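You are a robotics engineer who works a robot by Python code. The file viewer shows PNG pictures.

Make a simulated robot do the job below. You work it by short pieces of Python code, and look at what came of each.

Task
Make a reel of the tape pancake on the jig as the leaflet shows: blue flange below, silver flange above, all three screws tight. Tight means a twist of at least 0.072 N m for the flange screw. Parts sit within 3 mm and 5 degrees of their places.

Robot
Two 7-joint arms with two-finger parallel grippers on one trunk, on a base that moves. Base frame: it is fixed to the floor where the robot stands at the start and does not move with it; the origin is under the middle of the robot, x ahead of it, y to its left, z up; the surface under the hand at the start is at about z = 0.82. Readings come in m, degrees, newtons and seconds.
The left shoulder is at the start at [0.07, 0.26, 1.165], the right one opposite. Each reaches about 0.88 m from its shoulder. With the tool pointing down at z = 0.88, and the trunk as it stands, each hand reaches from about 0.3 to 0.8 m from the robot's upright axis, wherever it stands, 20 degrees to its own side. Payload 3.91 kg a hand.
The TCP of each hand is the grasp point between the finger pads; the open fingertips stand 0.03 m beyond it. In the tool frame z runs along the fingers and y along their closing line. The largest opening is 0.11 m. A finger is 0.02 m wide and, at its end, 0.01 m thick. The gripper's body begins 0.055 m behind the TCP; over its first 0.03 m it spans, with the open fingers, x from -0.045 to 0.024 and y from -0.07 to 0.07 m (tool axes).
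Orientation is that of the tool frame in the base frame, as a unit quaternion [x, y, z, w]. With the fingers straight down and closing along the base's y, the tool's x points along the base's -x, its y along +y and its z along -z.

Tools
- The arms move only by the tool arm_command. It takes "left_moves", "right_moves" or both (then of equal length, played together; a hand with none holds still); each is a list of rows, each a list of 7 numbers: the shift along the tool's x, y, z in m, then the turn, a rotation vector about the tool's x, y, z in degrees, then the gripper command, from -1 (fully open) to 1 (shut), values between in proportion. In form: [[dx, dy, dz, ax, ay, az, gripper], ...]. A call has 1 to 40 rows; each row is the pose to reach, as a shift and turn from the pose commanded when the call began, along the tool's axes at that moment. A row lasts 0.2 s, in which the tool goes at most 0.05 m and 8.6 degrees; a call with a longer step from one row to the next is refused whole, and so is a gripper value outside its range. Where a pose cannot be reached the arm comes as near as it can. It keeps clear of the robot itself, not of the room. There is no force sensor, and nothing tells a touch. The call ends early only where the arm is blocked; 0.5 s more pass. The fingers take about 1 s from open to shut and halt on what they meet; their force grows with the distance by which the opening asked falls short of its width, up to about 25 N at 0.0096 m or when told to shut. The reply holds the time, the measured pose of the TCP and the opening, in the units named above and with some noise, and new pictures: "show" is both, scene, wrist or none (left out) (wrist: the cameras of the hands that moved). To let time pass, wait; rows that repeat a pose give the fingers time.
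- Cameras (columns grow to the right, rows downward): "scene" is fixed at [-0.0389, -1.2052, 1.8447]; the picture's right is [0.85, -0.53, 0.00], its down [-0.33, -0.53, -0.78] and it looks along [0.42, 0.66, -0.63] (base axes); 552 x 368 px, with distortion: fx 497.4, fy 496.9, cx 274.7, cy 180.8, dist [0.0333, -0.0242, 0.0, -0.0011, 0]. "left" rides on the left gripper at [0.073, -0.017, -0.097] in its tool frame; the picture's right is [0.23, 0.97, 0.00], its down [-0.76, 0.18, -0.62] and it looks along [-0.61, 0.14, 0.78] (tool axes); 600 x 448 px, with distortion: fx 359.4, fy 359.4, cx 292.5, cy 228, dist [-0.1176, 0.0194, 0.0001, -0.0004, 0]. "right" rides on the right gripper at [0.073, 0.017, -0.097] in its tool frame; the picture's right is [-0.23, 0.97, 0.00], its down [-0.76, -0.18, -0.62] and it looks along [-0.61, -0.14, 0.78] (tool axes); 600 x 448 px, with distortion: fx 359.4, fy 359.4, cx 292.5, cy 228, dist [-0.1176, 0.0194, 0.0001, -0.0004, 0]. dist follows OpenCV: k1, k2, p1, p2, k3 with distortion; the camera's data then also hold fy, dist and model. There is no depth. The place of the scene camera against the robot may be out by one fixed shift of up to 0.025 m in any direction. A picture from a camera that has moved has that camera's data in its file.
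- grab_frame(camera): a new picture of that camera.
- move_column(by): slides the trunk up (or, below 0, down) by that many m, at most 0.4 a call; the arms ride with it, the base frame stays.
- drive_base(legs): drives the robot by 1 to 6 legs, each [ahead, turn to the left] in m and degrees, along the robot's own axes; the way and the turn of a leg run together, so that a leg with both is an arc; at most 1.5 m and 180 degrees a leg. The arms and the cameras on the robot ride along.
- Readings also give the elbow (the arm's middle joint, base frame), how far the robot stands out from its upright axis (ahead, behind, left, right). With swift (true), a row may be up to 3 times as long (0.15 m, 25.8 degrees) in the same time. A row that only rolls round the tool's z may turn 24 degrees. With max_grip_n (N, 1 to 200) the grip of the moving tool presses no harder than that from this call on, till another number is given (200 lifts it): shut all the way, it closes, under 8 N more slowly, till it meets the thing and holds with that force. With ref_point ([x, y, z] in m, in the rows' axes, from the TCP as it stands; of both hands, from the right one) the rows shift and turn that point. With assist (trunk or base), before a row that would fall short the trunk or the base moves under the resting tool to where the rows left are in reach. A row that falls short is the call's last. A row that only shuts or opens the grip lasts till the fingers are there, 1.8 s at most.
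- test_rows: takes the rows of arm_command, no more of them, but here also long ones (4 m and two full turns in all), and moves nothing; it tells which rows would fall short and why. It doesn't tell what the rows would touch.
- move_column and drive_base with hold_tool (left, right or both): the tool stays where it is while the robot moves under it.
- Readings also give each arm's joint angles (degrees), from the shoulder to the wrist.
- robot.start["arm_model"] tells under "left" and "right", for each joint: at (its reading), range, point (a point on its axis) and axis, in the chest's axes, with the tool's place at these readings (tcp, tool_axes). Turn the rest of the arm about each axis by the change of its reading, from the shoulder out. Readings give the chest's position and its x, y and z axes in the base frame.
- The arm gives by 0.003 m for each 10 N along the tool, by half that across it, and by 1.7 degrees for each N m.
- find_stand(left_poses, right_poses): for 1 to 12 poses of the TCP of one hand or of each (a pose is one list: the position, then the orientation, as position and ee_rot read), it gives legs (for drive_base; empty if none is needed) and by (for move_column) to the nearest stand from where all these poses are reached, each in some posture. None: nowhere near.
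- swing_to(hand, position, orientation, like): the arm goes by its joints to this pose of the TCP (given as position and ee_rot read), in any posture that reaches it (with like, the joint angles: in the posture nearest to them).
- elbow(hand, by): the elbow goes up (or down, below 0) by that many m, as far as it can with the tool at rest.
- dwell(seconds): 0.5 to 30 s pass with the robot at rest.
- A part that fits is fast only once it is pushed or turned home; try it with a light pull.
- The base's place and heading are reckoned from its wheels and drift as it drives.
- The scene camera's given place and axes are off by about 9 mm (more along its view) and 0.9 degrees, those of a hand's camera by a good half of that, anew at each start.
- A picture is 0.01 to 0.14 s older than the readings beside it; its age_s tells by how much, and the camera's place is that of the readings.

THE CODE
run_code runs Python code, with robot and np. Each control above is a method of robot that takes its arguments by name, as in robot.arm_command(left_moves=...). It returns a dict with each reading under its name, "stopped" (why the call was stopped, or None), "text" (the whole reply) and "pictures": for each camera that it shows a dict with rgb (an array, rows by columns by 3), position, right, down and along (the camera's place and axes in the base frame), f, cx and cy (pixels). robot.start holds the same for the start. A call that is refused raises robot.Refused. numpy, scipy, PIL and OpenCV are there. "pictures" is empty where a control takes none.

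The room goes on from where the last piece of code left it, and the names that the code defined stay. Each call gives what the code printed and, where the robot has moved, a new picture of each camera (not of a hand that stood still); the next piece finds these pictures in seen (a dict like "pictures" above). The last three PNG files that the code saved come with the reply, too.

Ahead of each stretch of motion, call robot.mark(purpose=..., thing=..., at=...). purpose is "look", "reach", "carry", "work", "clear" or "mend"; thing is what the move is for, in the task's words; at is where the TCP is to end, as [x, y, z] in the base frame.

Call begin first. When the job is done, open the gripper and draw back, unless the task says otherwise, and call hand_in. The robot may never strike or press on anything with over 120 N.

Request:
begin()

```text
The code runs in /workdir/runs/start0.
t: 0.0
left_position: [0.3844, 0.0412, 1.1811]
left_ee_rot: [0.0, 1.0, 0.0, 0.0]
left_opening: 0.1102
left_joint angles: [139.3, 9.0, -96.3, 109.5, -72.6, 46.2, -164.9]
left_elbow: [0.3189, 0.2912, 1.4495]
right_position: [0.3951, -0.3495, 1.1037]
right_ee_rot: [0.001, 1.0, 0.0, -0.001]
right_opening: 0.1099
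right_joint angles: [-19.6, 140.5, 30.4, 127.8, -57.6, 35.6, 161.2]
right_elbow: [0.1999, -0.4877, 1.4368]
trunk travel left (down, up): [-0.675, 0.265]
robot x, y, heading: [0.0028, 0.0023, 0.1]
stands out: [0.446, 0.284, 0.351, 0.568]
chest position: [-0.0007, -0.0005, 1.1639]
chest axes: [[1.0, 0.0, -0.0001], [0.0, 1.0, 0.0001], [0.0001, -0.0001, 1.0]]
at 0 s; pictures: scene, right, left
```

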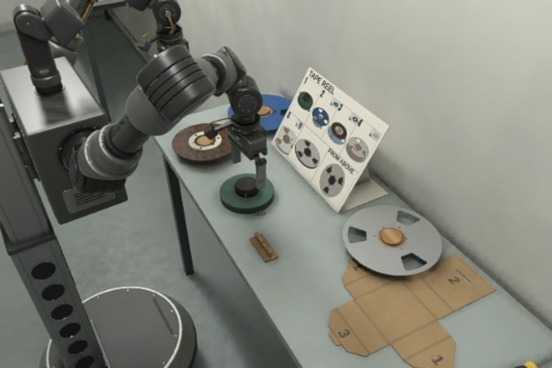

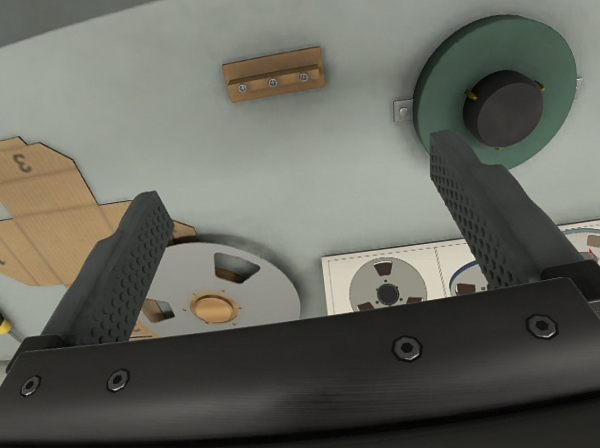

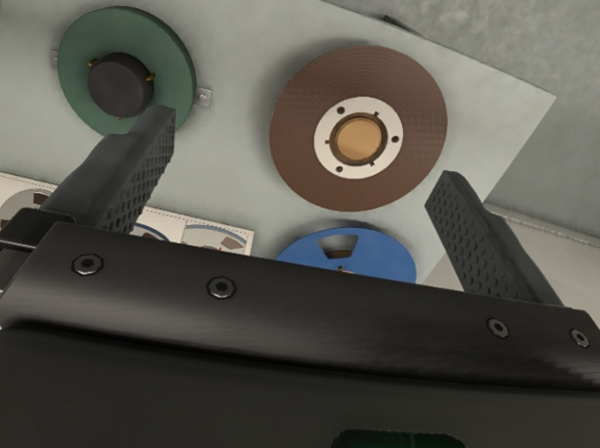

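```python
from PIL import Image
import cv2, json
print(robot.start.keys())
print({k:v for k,v in robot.start.items() if k not in('pictures','text')})
for k,p in robot.start['pictures'].items():
    print(k,{a:b for a,b in p.items() if a!='rgb'})
def up(rgb,box,s,name):
    x0,y0,x1,y1=box
    im=Image.fromarray(rgb[y0:y1,x0:x1]).resize(((x1-x0)*s,(y1-y0)*s),Image.BICUBIC); im.save(name)
P0=robot.start['pictures']
up(P0['scene']['rgb'],(260,55,410,225),6,'a.png')
up(P0['scene']['rgb'],(150,70,552,368),3,'b.png')
```

```text
dict_keys(['stopped', 'text', 't', 'left_position', 'left_ee_rot', 'left_opening', 'left_joint angles', 'left_elbow', 'right_position', 'right_ee_rot', 'right_opening', 'right_joint angles', 'right_elbow', 'trunk travel left (down, up)', 'robot x, y, heading', 'stands out', 'chest position', 'chest axes', 'pictures', 'arm_model'])
{'stopped': None, 't': 0.0, 'left_position': [0.3844, 0.0412, 1.1811], 'left_ee_rot': [0.0, 1.0, 0.0, 0.0], 'left_opening': 0.1102, 'left_joint angles': [139.3, 9.0, -96.3, 109.5, -72.6, 46.2, -164.9], 'left_elbow': [0.3189, 0.2912, 1.4495], 'right_position': [0.3951, -0.3495, 1.1037], 'right_ee_rot': [0.001, 1.0, 0.0, -0.001], 'right_opening': 0.1099, 'right_joint angles': [-19.6, 140.5, 30.4, 127.8, -57.6, 35.6, 161.2], 'right_elbow': [0.1999, -0.4877, 1.4368], 'trunk travel left (down, up)': [-0.675, 0.265], 'robot x, y, heading': [0.0028, 0.0023, 0.1], 'stands out': [0.446, 0.284, 0.351, 0.568], 'chest position': [-0.0007, -0.0005, 1.1639], 'chest axes': [[1.0, 0.0, -0.0001], [0.0, 1.0, 0.0001], [0.0001, -0.0001, 1.0]], 'arm_model': {'left': {'at': [139.32, 9.01, -96.28, 109.49, -72.63, 46.17, -164.86], 'range': [[-66.0, 170.0], [-23.0, 147.0], [-147.0, 147.0], [2.0, 144.0], [-84.0, 84.0], [-115.0, 115.0], [-172.0, 172.0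]], 'point': [[0.0698, 0.188, 0.0001], [0.0698, 0.2603, 0.0], [0.1429, 0.2781, 0.0851], [0.3191, 0.2892, 0.2849], [0.3304, 0.0567, 0.2596], [0.3844, 0.0421, 0.2059], [0.3844, 0.042, 0.1509]], 'axis': [[0.0, -1.0, 0.0001], [-0.7584, 0.0001, 0.6517], [-0.6437, -0.1567, -0.7491], [0.7427, 0.108, -0.6608], [-0.6684, 0.1798, -0.7218], [0.2607, 0.9654, -0.0009], [-0.0002, 0.001, 1.0]], 'slides': [False, False, False, False, False, False, False], 'tcp': [0.3844, 0.0419, 0.0159], 'tool_axes': [[-1.0, -0.0005, -0.0002], [-0.0005, 1.0, -0.001], [0.0002, -0.001, -1.0]]}, 'right': {'at': [-19.61, 140.54, 30.37, 127.81, -57.6, 35.61, 161.19], 'range': [[-66.0, 170.0], [-23.0, 147.0], [-147.0, 147.0], [2.0, 144.0], [-84.0, 84.0], [-115.0, 115.0], [-172.0, 172.0]], 'point': [[0.0698, -0.1876, 0.0001], [0.0698, -0.26, 0.0001], [0.0992, -0.3321, 0.0827], [0.1964, -0.4883, 0.2758], [0.3522, -0.3345, 0.1928], [0.3949, -0.3491, 0.1298], [0.395, -0.3491, 0.0748]], 'axis': [[0.0, -1.0, 0.0001], [-0.942, 0.0, 0.3355], [0.259, -0.6354, 0.7274], [-0.2923, 0.6662, 0.686], [0.769, -0.2626, 0.5828], [0.3233, 0.9463, -0.0002], [0.0006, -0.0004, -1.0]], 'slides': [False, False, False, False, False, False, False], 'tcp': [0.395, -0.3492, -0.0602], 'tool_axes': [[-1.0, 0.0009, -0.0006], [0.0009, 1.0, -0.0004], [0.0006, -0.0004, -1.0]]}}}
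scene {'position': array([-0.0389, -1.2052,  1.8447]), 'right': array([ 0.8465, -0.5325,  0.    ]), 'down': array([-0.333 , -0.5294, -0.7803]), 'along': array([ 0.4155,  0.6605, -0.6254]), 'f': 497.4, 'cx': 274.7, 'cy': 180.8, 'fy': 496.9, 'dist': array([ 0.0333, -0.0242,  0.    , -0.0011,  0.    ]), 'model': 'radial', 'age_s': 0.106}
right {'position': array([ 0.3221, -0.3318,  1.2023]), 'right': array([2.262e-01, 9.740e-01, 6.000e-04]), 'down': array([ 0.7612, -0.1771,  0.6239]), 'along': array([ 0.6079, -0.1407, -0.7815]), 'f': 359.4, 'cx': 292.5, 'cy': 228.0, 'fy': 359.4, 'dist': array([-1.176e-01,  1.940e-02,  1.000e-04, -4.000e-04,  0.000e+00]), 'model': 'radial', 'age_s': 0.045}
left {'position': array([0.3121, 0.0234, 1.2779]), 'right': array([-0.2279,  0.9736, -0.0013]), 'down': array([0.7617, 0.1791, 0.6226]), 'along': array([ 0.6064,  0.1409, -0.7825]), 'f': 359.4, 'cx': 292.5, 'cy': 228.0, 'fy': 359.4, 'dist': array([-1.176e-01,  1.940e-02,  1.000e-04, -4.000e-04,  0.000e+00]), 'model': 'radial', 'age_s': 0.033}
at 0 s; pictures: a.png, b.png
```

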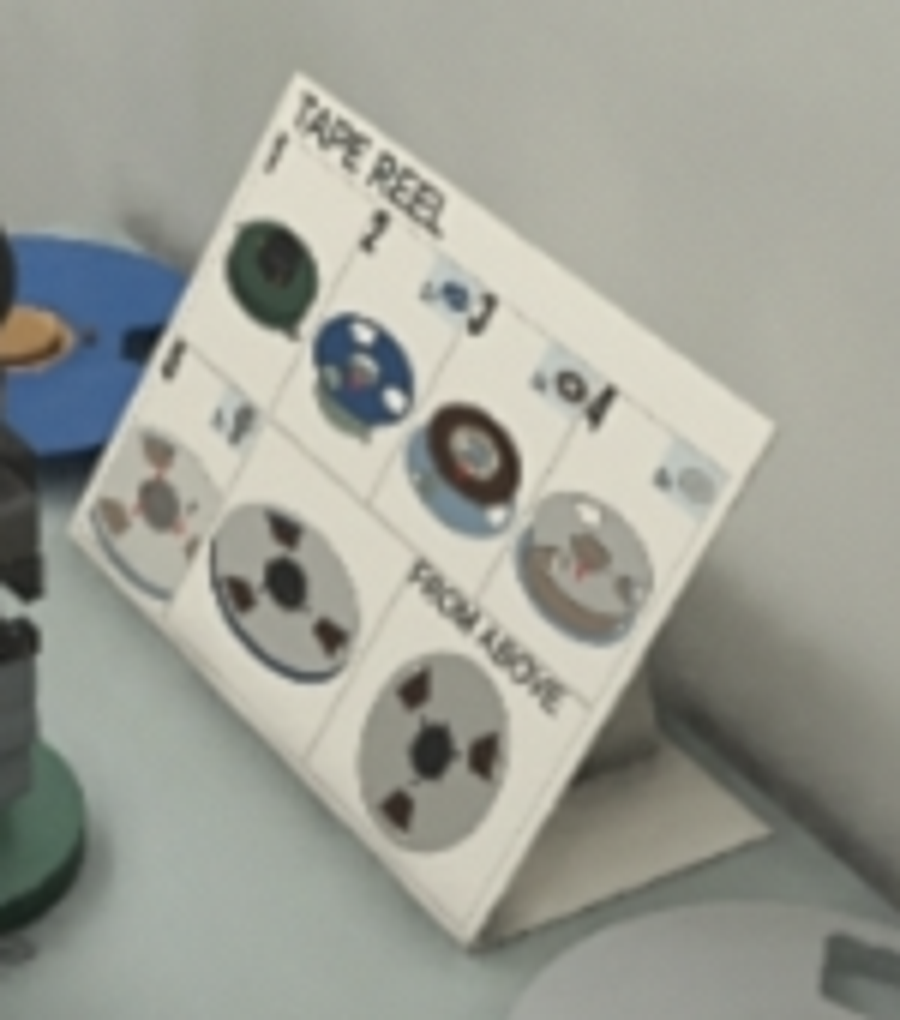

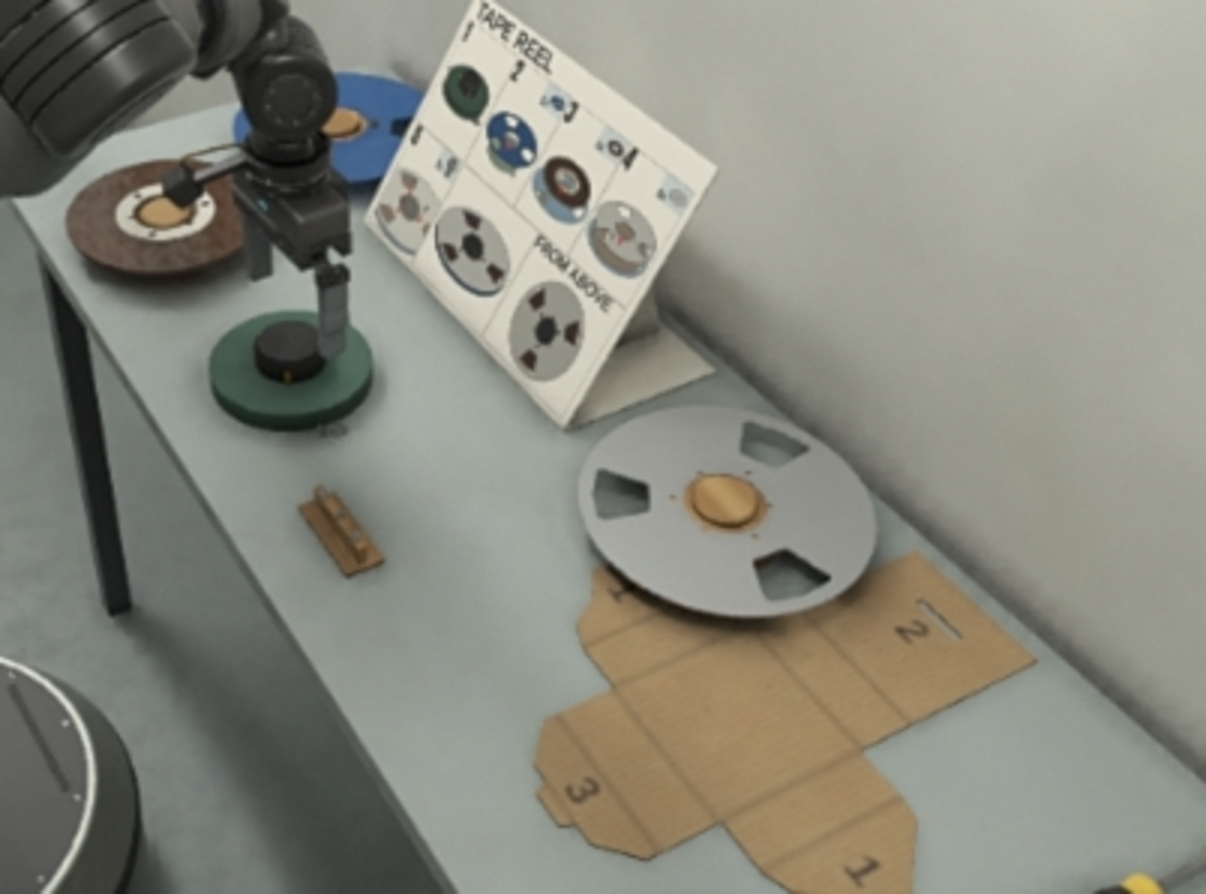

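```python
up(P0['right']['rgb'],(200,0,600,200),3,'a.png')
up(P0['right']['rgb'],(0,130,600,380),2,'b.png')
up(P0['left']['rgb'],(0,0,480,300),3,'c.png')
```

```text
at 0 s; pictures: a.png, b.png, c.png
```

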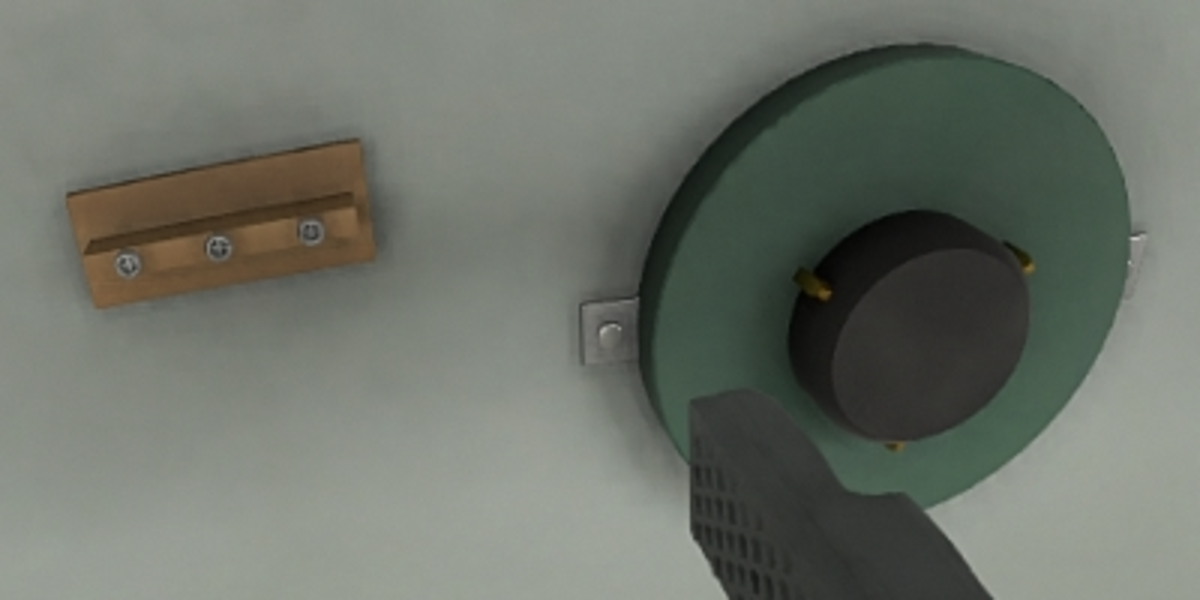

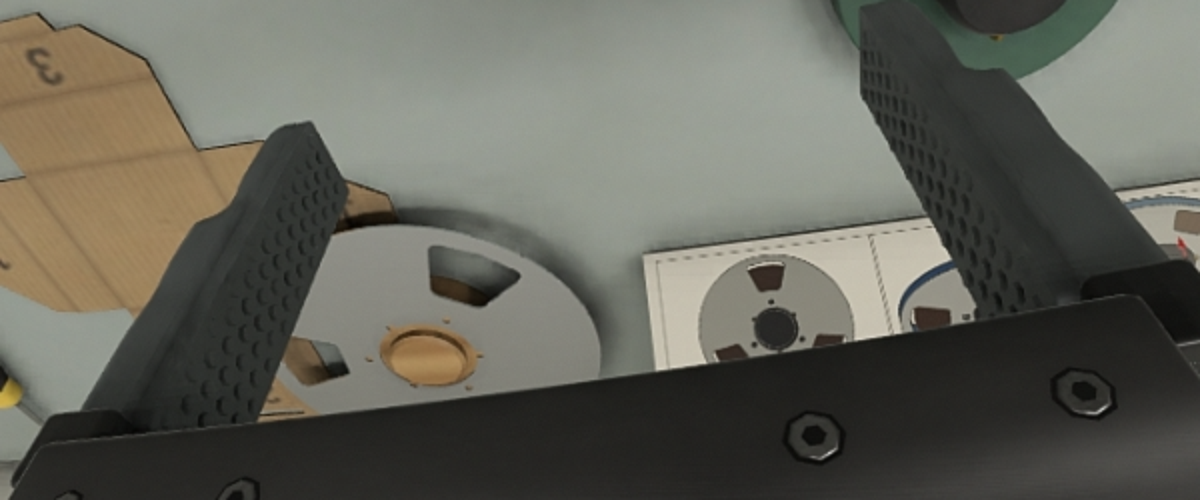

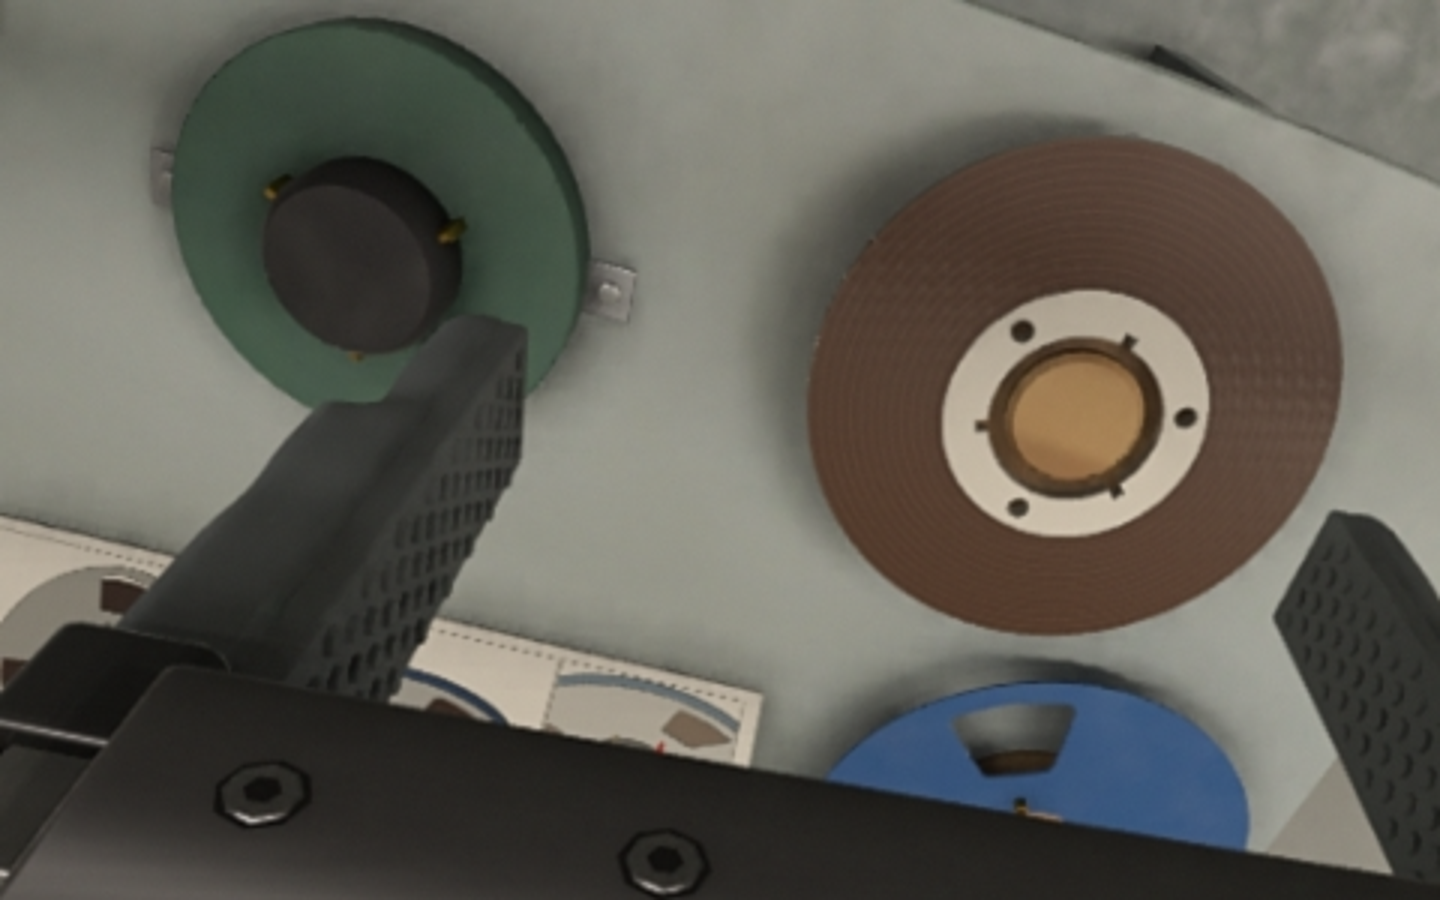

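```python
from scipy.spatial.transform import Rotation as Rot
from scipy.optimize import least_squares
from PIL import ImageDraw
def camR(p): return np.array([p['right'],p['down'],p['along']],float)
def Kd(p): return np.array([[p['f'],0,p['cx']],[0,p.get('fy',p['f']),p['cy']],[0,0,1.]]), np.array(p['dist'],float)
def proj(p,X):
    X=np.asarray(X,float); sh=X.shape[:-1]
    Xc=(X.reshape(-1,3)-np.array(p['position']))@camR(p).T
    x=Xc[:,0]/Xc[:,2]; y=Xc[:,1]/Xc[:,2]
    k1,k2,p1,p2,k3=p['dist']; r2=x*x+y*y
    rad=1+k1*r2+k2*r2**2+k3*r2**3
    xd=x*rad+2*p1*x*y+p2*(r2+2*x*x); yd=y*rad+p1*(r2+2*y*y)+2*p2*x*y
    uv=np.stack([p['f']*xd+p['cx'],p.get('fy',p['f'])*yd+p['cy']],-1)
    uv[(Xc[:,2]<=0.005)|(r2>2.5)]=-1e4
    return uv.reshape(sh+(2,))
def ray(p,uv):
    K,d=Kd(p); uv=np.asarray(uv,float); sh=uv.shape[:-1]
    n=cv2.undistortPointsIter(uv.reshape(-1,1,2),K,d,None,None,(cv2.TERM_CRITERIA_COUNT|cv2.TERM_CRITERIA_EPS,50,1e-10)).reshape(-1,2)
    v=np.c_[n,np.ones(len(n))]@camR(p); v/=np.linalg.norm(v,axis=1,keepdims=True)
    return v.reshape(sh+(3,))
def onz(p,uv,z):
    v=ray(p,uv); o=np.array(p['position']); t=(z-o[2])/v[...,2]
    return o+v*t[...,None]
def tri(*obs):
    A=np.zeros((3,3)); b=np.zeros(3)
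    for p,uv in obs:
        v=ray(p,uv); M=np.eye(3)-np.outer(v,v); A+=M; b+=M@np.array(p['position'])
    X=np.linalg.solve(A,b)
    return X,[np.round(proj(p,X)-np.array(uv),1) for p,uv in obs]
def ortho(p,z,xr,yr,res=0.001,name=None,grid=0.05):
    # picture up = +x, picture left = +y
    xs=np.arange(xr[1],xr[0],-res); ys=np.arange(yr[1],yr[0],-res)
    X,Y=np.meshgrid(xs,ys,indexing='ij')
    uv=proj(p,np.stack([X,Y,np.full_like(X,z)],-1)).astype(np.float32)
    im=cv2.remap(p['rgb'],uv[...,0],uv[...,1],cv2.INTER_CUBIC)
    if name:
        I=Image.fromarray(im); d=ImageDraw.Draw(I)
        if grid:
            for x in np.arange(np.ceil(xr[0]/grid)*grid,xr[1],grid):
                r=(xr[1]-x)/res; d.line([(0,r),(12,r)],fill=(255,0,0)); d.text((14,r-5),'%.3f'%x,fill=(255,255,0))
                for y in np.arange(np.ceil(yr[0]/grid)*grid,yr[1],grid):
                    c=(yr[1]-y)/res; d.line([(c-3,r),(c+3,r)],fill=(255,0,0)); d.line([(c,r-3),(c,r+3)],fill=(255,0,0))
            for y in np.arange(np.ceil(yr[0]/grid)*grid,yr[1],grid):
                c=(yr[1]-y)/res; d.line([(c,0),(c,12)],fill=(255,0,0)); d.text((c-14,14),'%.3f'%y,fill=(255,255,0))
        I.save(name)
    return im
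S,Lc,Rc=P0['scene'],P0['left'],P0['right']
print('hub top',tri((Lc,(349/3,269/3)),(Rc,(200+931/3,344/3)),(S,(150+290/3,70+343/3))))
print('hub top LR',tri((Lc,(349/3,269/3)),(Rc,(200+931/3,344/3))))
print('bolt R',tri((Rc,(200+610/3,336/3)),(S,(150+334/3,70+430/3))))
print('pancake',tri((Lc,(1078/3,418/3)),(S,(150+165/3,70+212/3))))
print('silver',tri((Rc,(424/2,130+356/2)),(S,(150+726/3,70+497/3))))
print('screw mid',tri((Rc,(200+218/3,247/3)),(S,(150+340/3,70+512/3))))
ortho(S,0.84,(0.2,1.0),(-1.1,0.6),0.00125,'a.png',0.1)
ortho(Lc,0.85,(0.25,0.9),(-0.3,0.6),0.0008,'b.png')
ortho(Rc,0.85,(0.25,0.9),(-0.9,0.1),0.0008,'c.png');
```

```text
hub top (array([ 0.49627387, -0.15116247,  0.87085165]), [array([-3.1, 15.9]), array([-2.6,  7. ]), array([-7.2,  4.2])])
hub top LR (array([ 0.4833212 , -0.14908184,  0.86890886]), [array([-1.1,  5.2]), array([-0.1, -6.3])])
bolt R (array([ 0.50032637, -0.24760593,  0.82951634]), [array([-0.1, 14.6]), array([-4.5,  2.7])])
pancake (array([0.50126846, 0.14575023, 0.86284167]), [array([-7.1, 16.5]), array([-5.7,  3.1])])
silver (array([ 0.74265562, -0.55354341,  0.85528305]), [array([ 3.5, 10.9]), array([-3.3,  5.6])])
screw mid (array([ 0.42935383, -0.3755479 ,  0.8642375 ]), [array([ 0.3, 17.5]), array([-5.3,  2.4])])
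at 0 s; pictures: a.png, b.png, c.png
```

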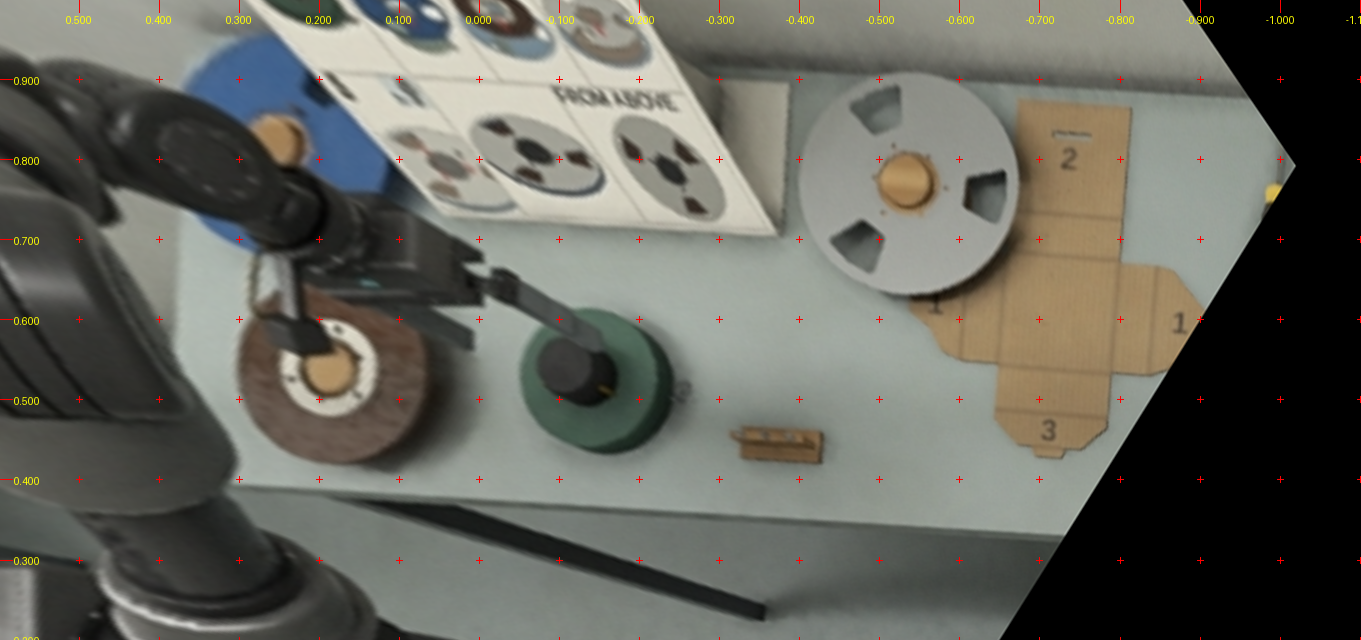

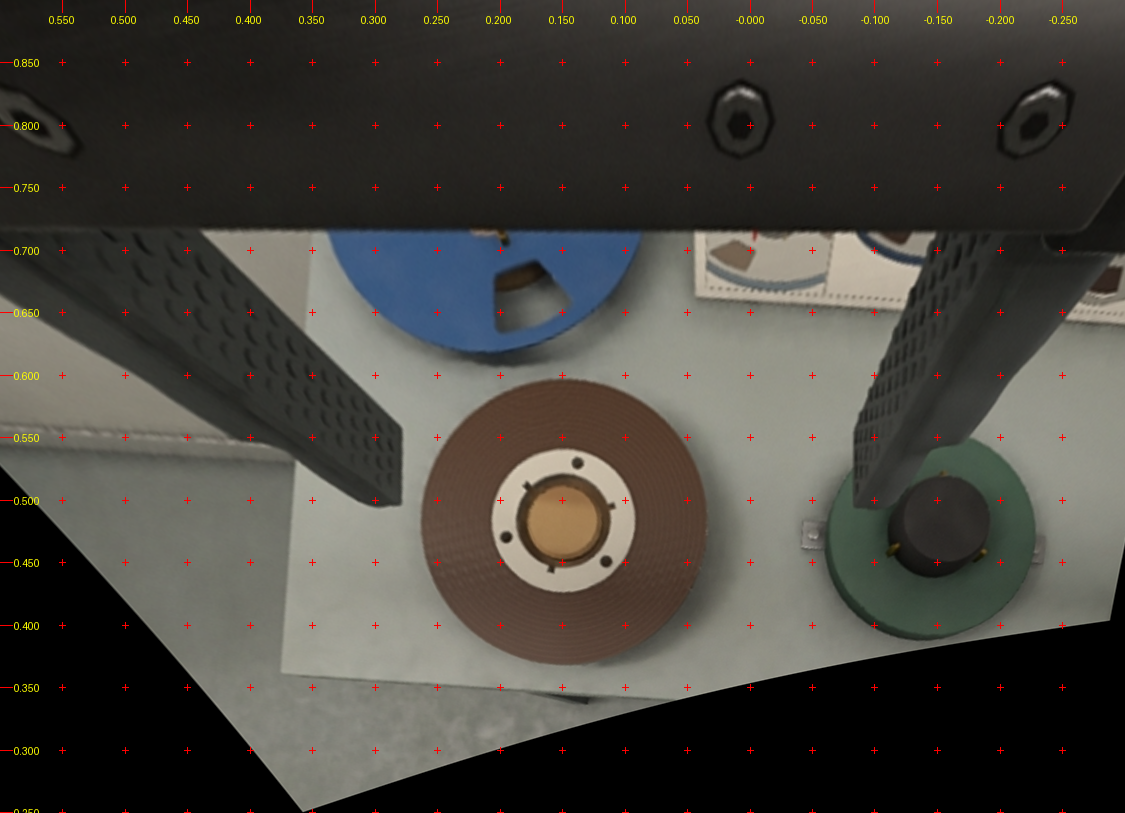

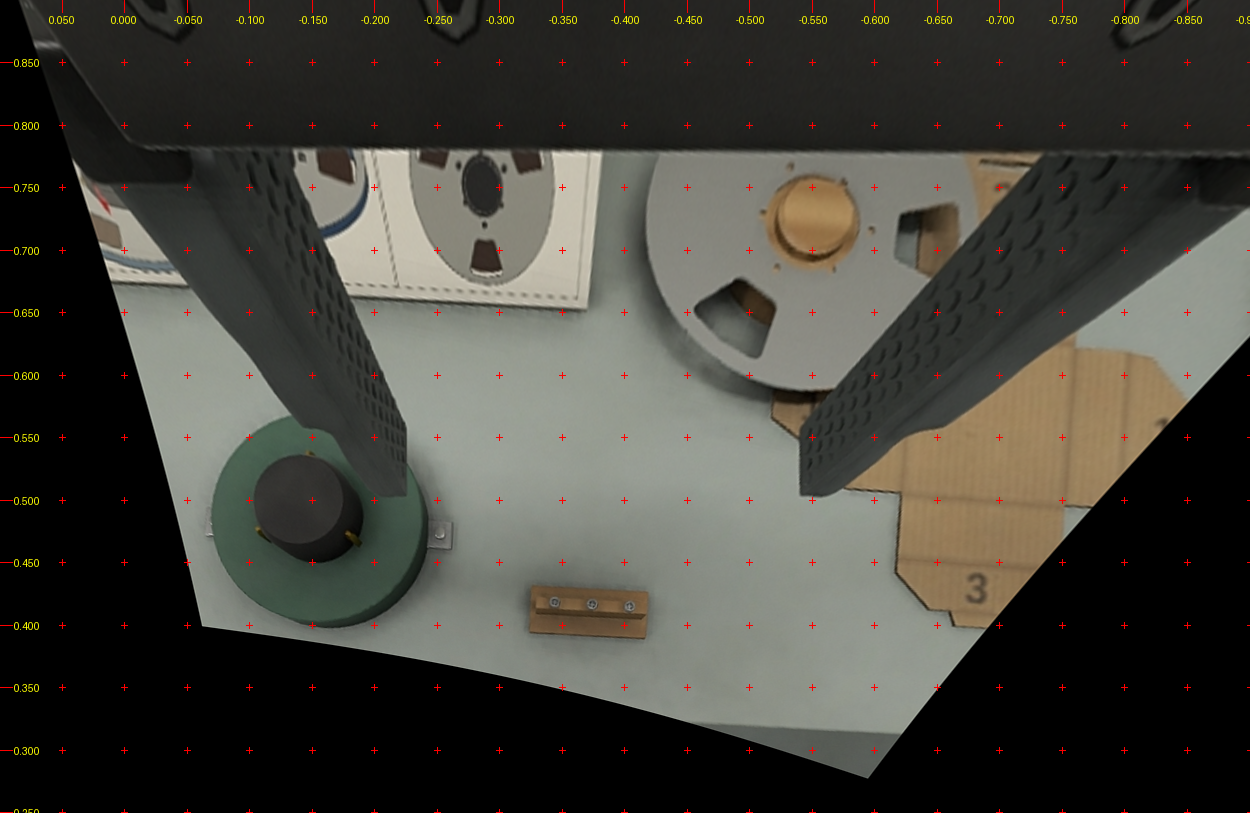

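```python
r=robot.grab_frame(camera='scene'); print(r.keys(), r['text'])
def avg(cam,n=8):
    fr=[robot.grab_frame(camera=cam)['pictures'][cam] for i in range(n)]
    p=dict(fr[-1]); p['rgb']=np.mean([f['rgb'].astype(float) for f in fr],0).round().astype(np.uint8)
    for k in ('position','right','down','along'):
        p[k]=np.mean([f[k] for f in fr],0)
    print(cam,'pos sd',np.std([f['position'] for f in fr],0).round(4),'axis sd',np.std([f['along'] for f in fr],0).round(4))
    return p
S=avg('scene',10); L0=avg('left'); R0=avg('right')
src=np.float32([[260+297/6,55+72/6],[260+773/6,55+425/6],[260+470/6,55+947/6],[260+68/6,55+527/6]])
H=cv2.getPerspectiveTransform(src,np.float32([[20,20],[1220,20],[1220,880],[20,880]]))
im=cv2.warpPerspective(S['rgb'],H,(1240,900),flags=cv2.INTER_LANCZOS4); Image.fromarray(im).save('a.png')
up(S['rgb'],(330,190,460,290),9,'b.png')
up(S['rgb'],(160,85,300,275),6,'c.png')
```

```text
dict_keys(['stopped', 'text', 'taken', 'pictures']) taken
scene pos sd [0. 0. 0.] axis sd [0. 0. 0.]
left pos sd [0. 0. 0.] axis sd [0. 0. 0.]
right pos sd [0. 0. 0.] axis sd [0. 0. 0.]
at 0 s; pictures: a.png, b.png, c.png
```

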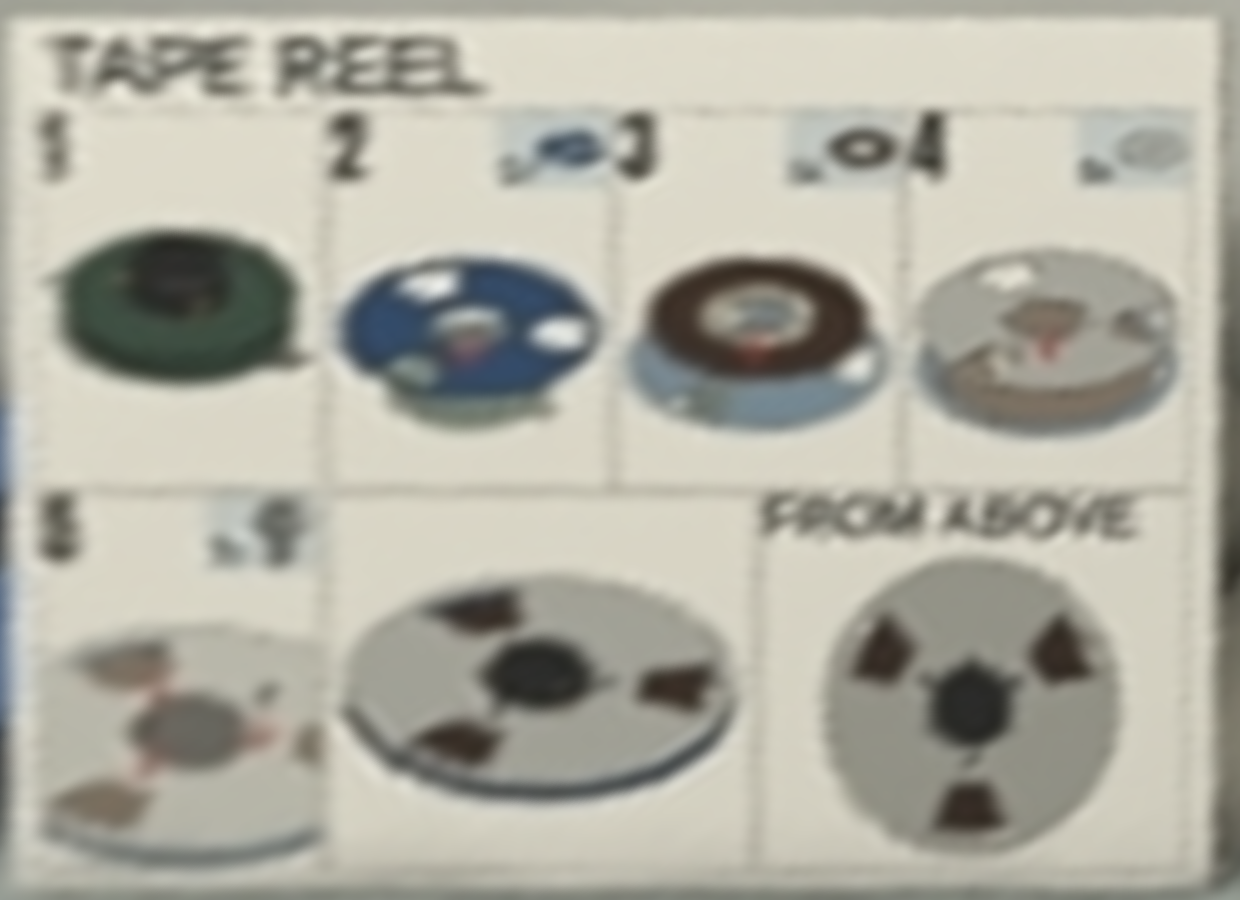

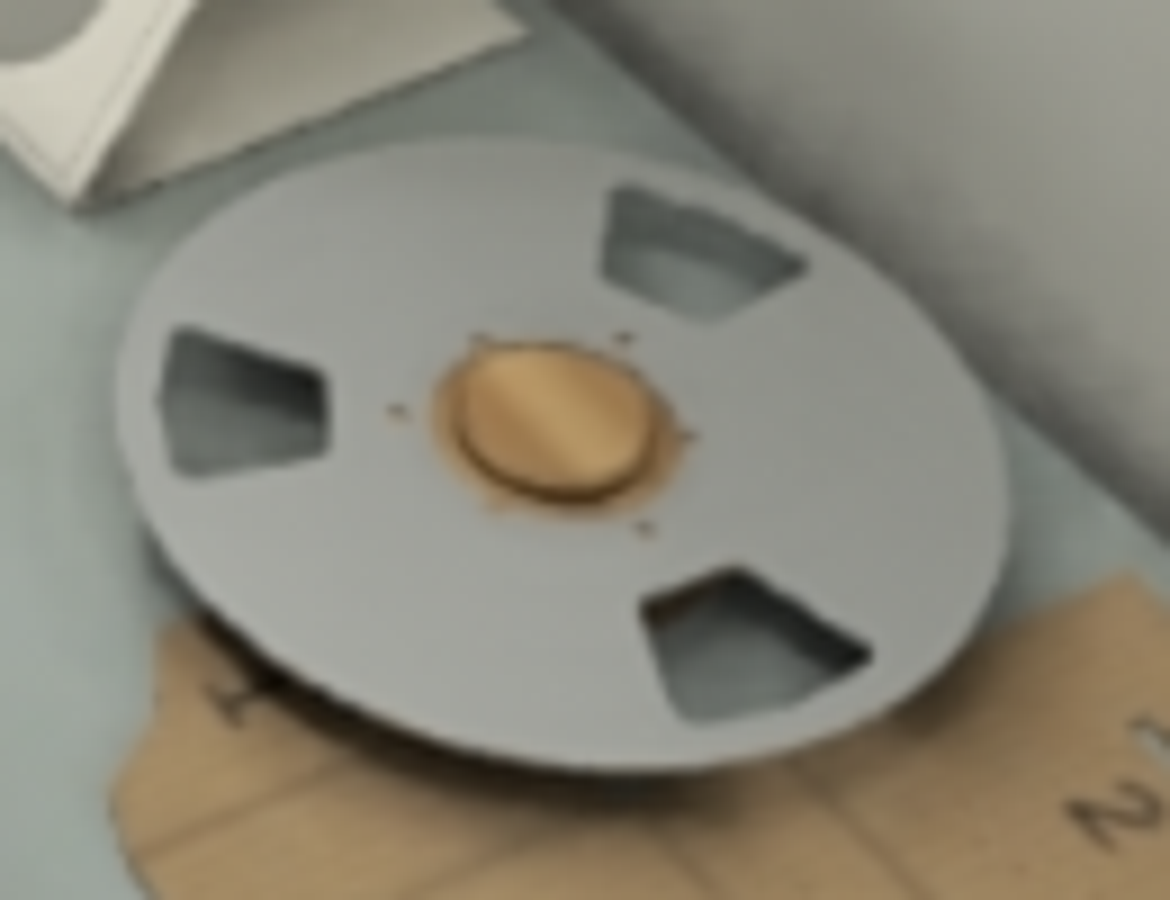

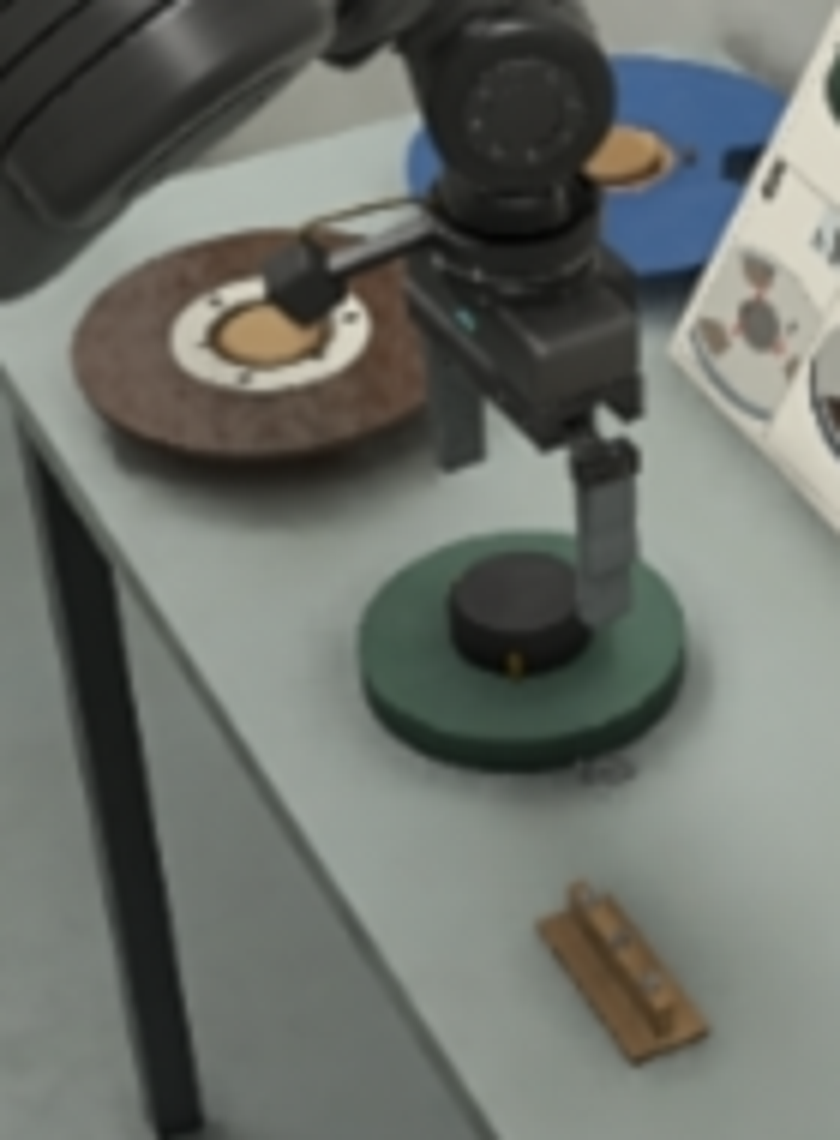

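```python
def up2(rgb,box,s):
    x0,y0,x1,y1=box
    return Image.fromarray(rgb[y0:y1,x0:x1]).resize(((x1-x0)*s,(y1-y0)*s),Image.LANCZOS)
def mosaic(ims,name):
    W=sum(i.width for i in ims)+5*len(ims); Hh=max(i.height for i in ims)
    M=Image.new('RGB',(W,Hh)); x=0
    for i in ims: M.paste(i,(x,0)); x+=i.width+5
    M.save(name)
mosaic([up2(S['rgb'],(492,328,552,368),10),up2(R0['rgb'],(0,295,60,375),8)],'a.png')
up2(R0['rgb'],(215,40,335,110),11).save('b.png')
up2(R0['rgb'],(335,245,440,325),11).save('c.png')
print(np.abs(S['rgb'].astype(int)-P0['scene']['rgb']).mean())
```

```text
0.6148606516488133
at 0 s; pictures: a.png, b.png, c.png
```

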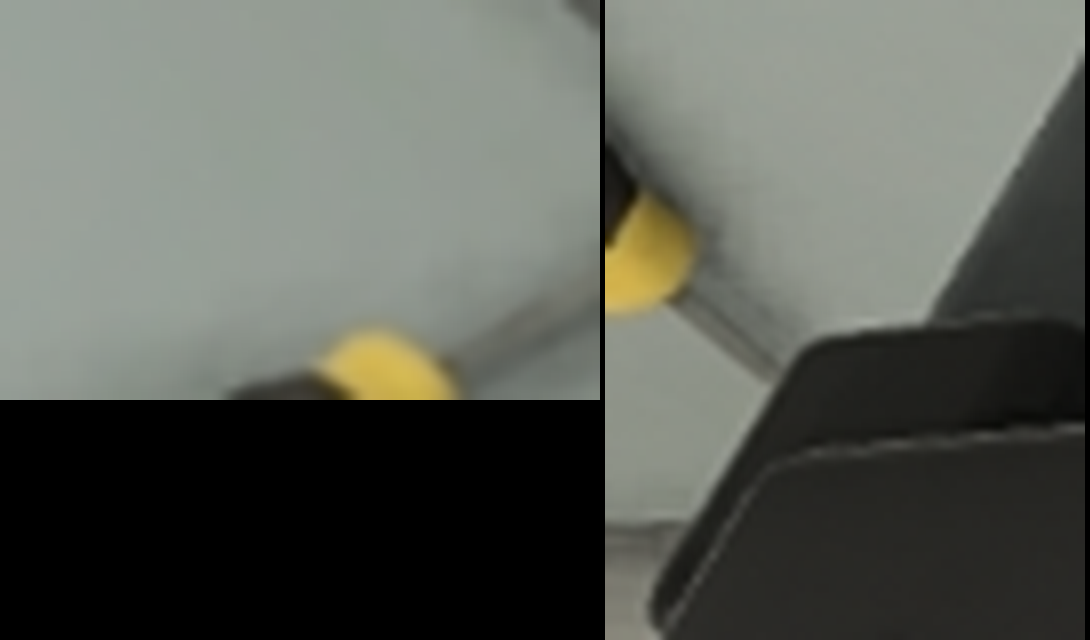

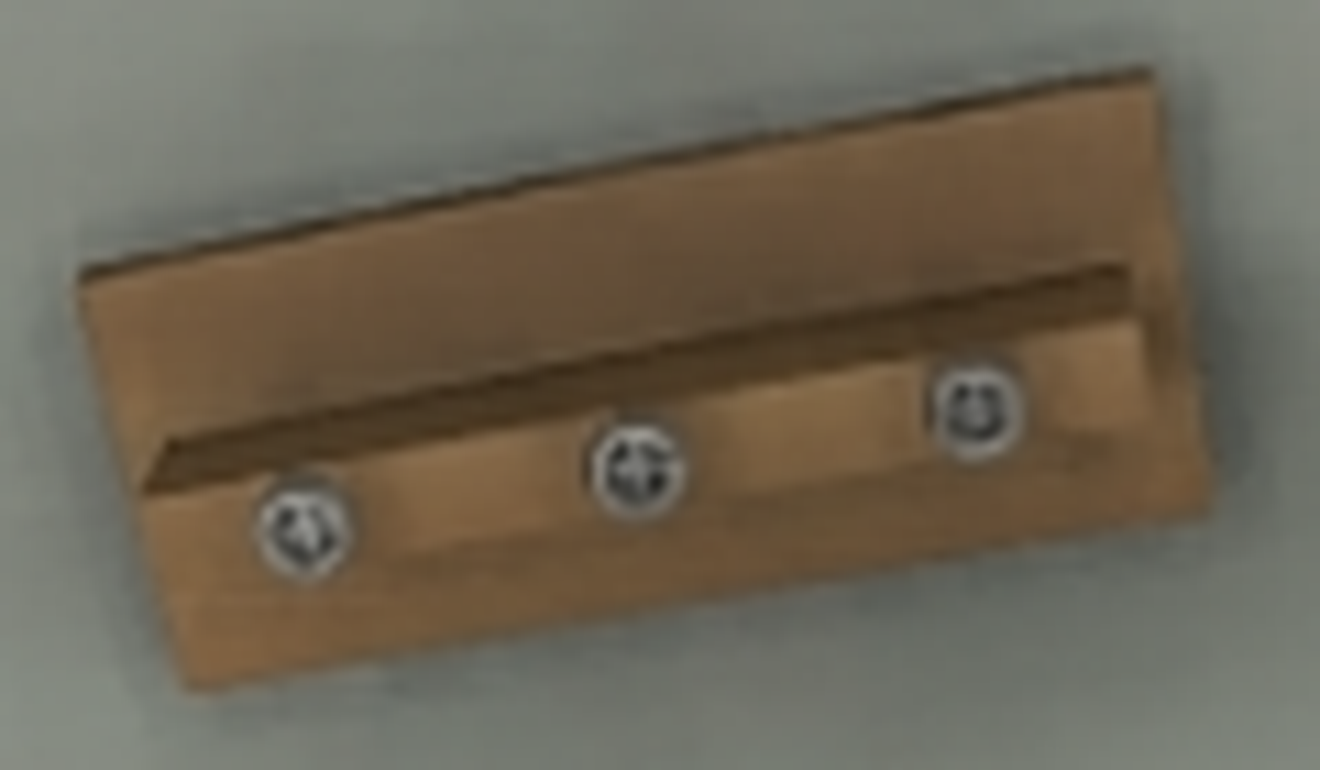

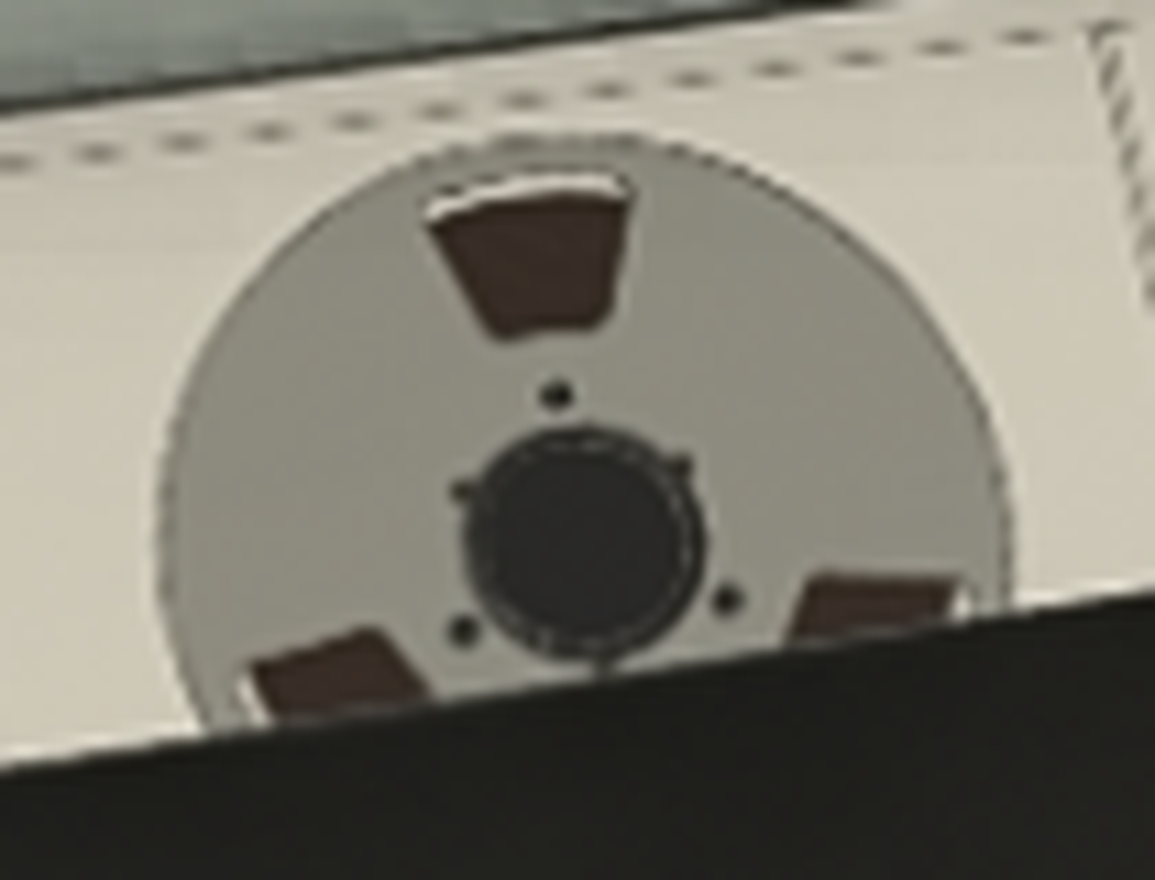

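```python
def pose(r,h): return np.array(r[h+'_position'],float), Rot.from_quat(r[h+'_ee_rot']).as_matrix()
def cam_in_tool(p,t,R):
    q=dict(p); q['position']=R.T@(np.array(p['position'])-t)
    for k in('right','down','along'): q[k]=R.T@np.array(p[k])
    return q
for h,p in(('left',L0),('right',R0)):
    t,R=pose(robot.start,h); q=cam_in_tool(p,t,R); print(h,q['position'].round(4),camR(q).round(4))
up2(L0['rgb'],(0,90,200,270),6).save('a.png'); up2(L0['rgb'],(400,150,600,330),6).save('b.png')
t,R=pose(robot.start,'left'); q=cam_in_tool(L0,t,R)
res=0.0002
zs=np.arange(-0.07,0.05,res); ys=np.arange(-0.11,0.11,res)
Z,Y=np.meshgrid(zs,ys,indexing='ij')
uv=proj(q,np.stack([np.full_like(Z,0.01),Y,Z],-1)).astype(np.float32)
im=cv2.remap(L0['rgb'],uv[...,0],uv[...,1],cv2.INTER_CUBIC)
im=(255*(im/255.)**0.6).astype(np.uint8)
I=Image.fromarray(im); d=ImageDraw.Draw(I)
for z in np.arange(-0.06,0.05,0.01):
    for y in np.arange(-0.105,0.11,0.01):
        c=(y+0.11)/res; r_=(z+0.07)/res; d.ellipse([c-1,r_-1,c+1,r_+1],fill=(255,0,0))
    d.text((0,r_),'%.2f'%z,fill=(255,255,0))
for y in np.arange(-0.105,0.11,0.01): d.text(((y+0.11)/res-12,0),'%.3f'%y,fill=(255,255,0))
I.save('c.png')
```

```text
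left [ 0.0723 -0.0178 -0.0968] [[ 0.2279  0.9736  0.0013]
 [-0.7617  0.1791 -0.6226]
 [-0.6064  0.1409  0.7825]]
right [ 0.0732  0.0176 -0.0985] [[-0.2242  0.9745 -0.0011]
 [-0.7603 -0.1756 -0.6254]
 [-0.6097 -0.1395  0.7803]]
at 0 s; pictures: a.png, b.png, c.png
```

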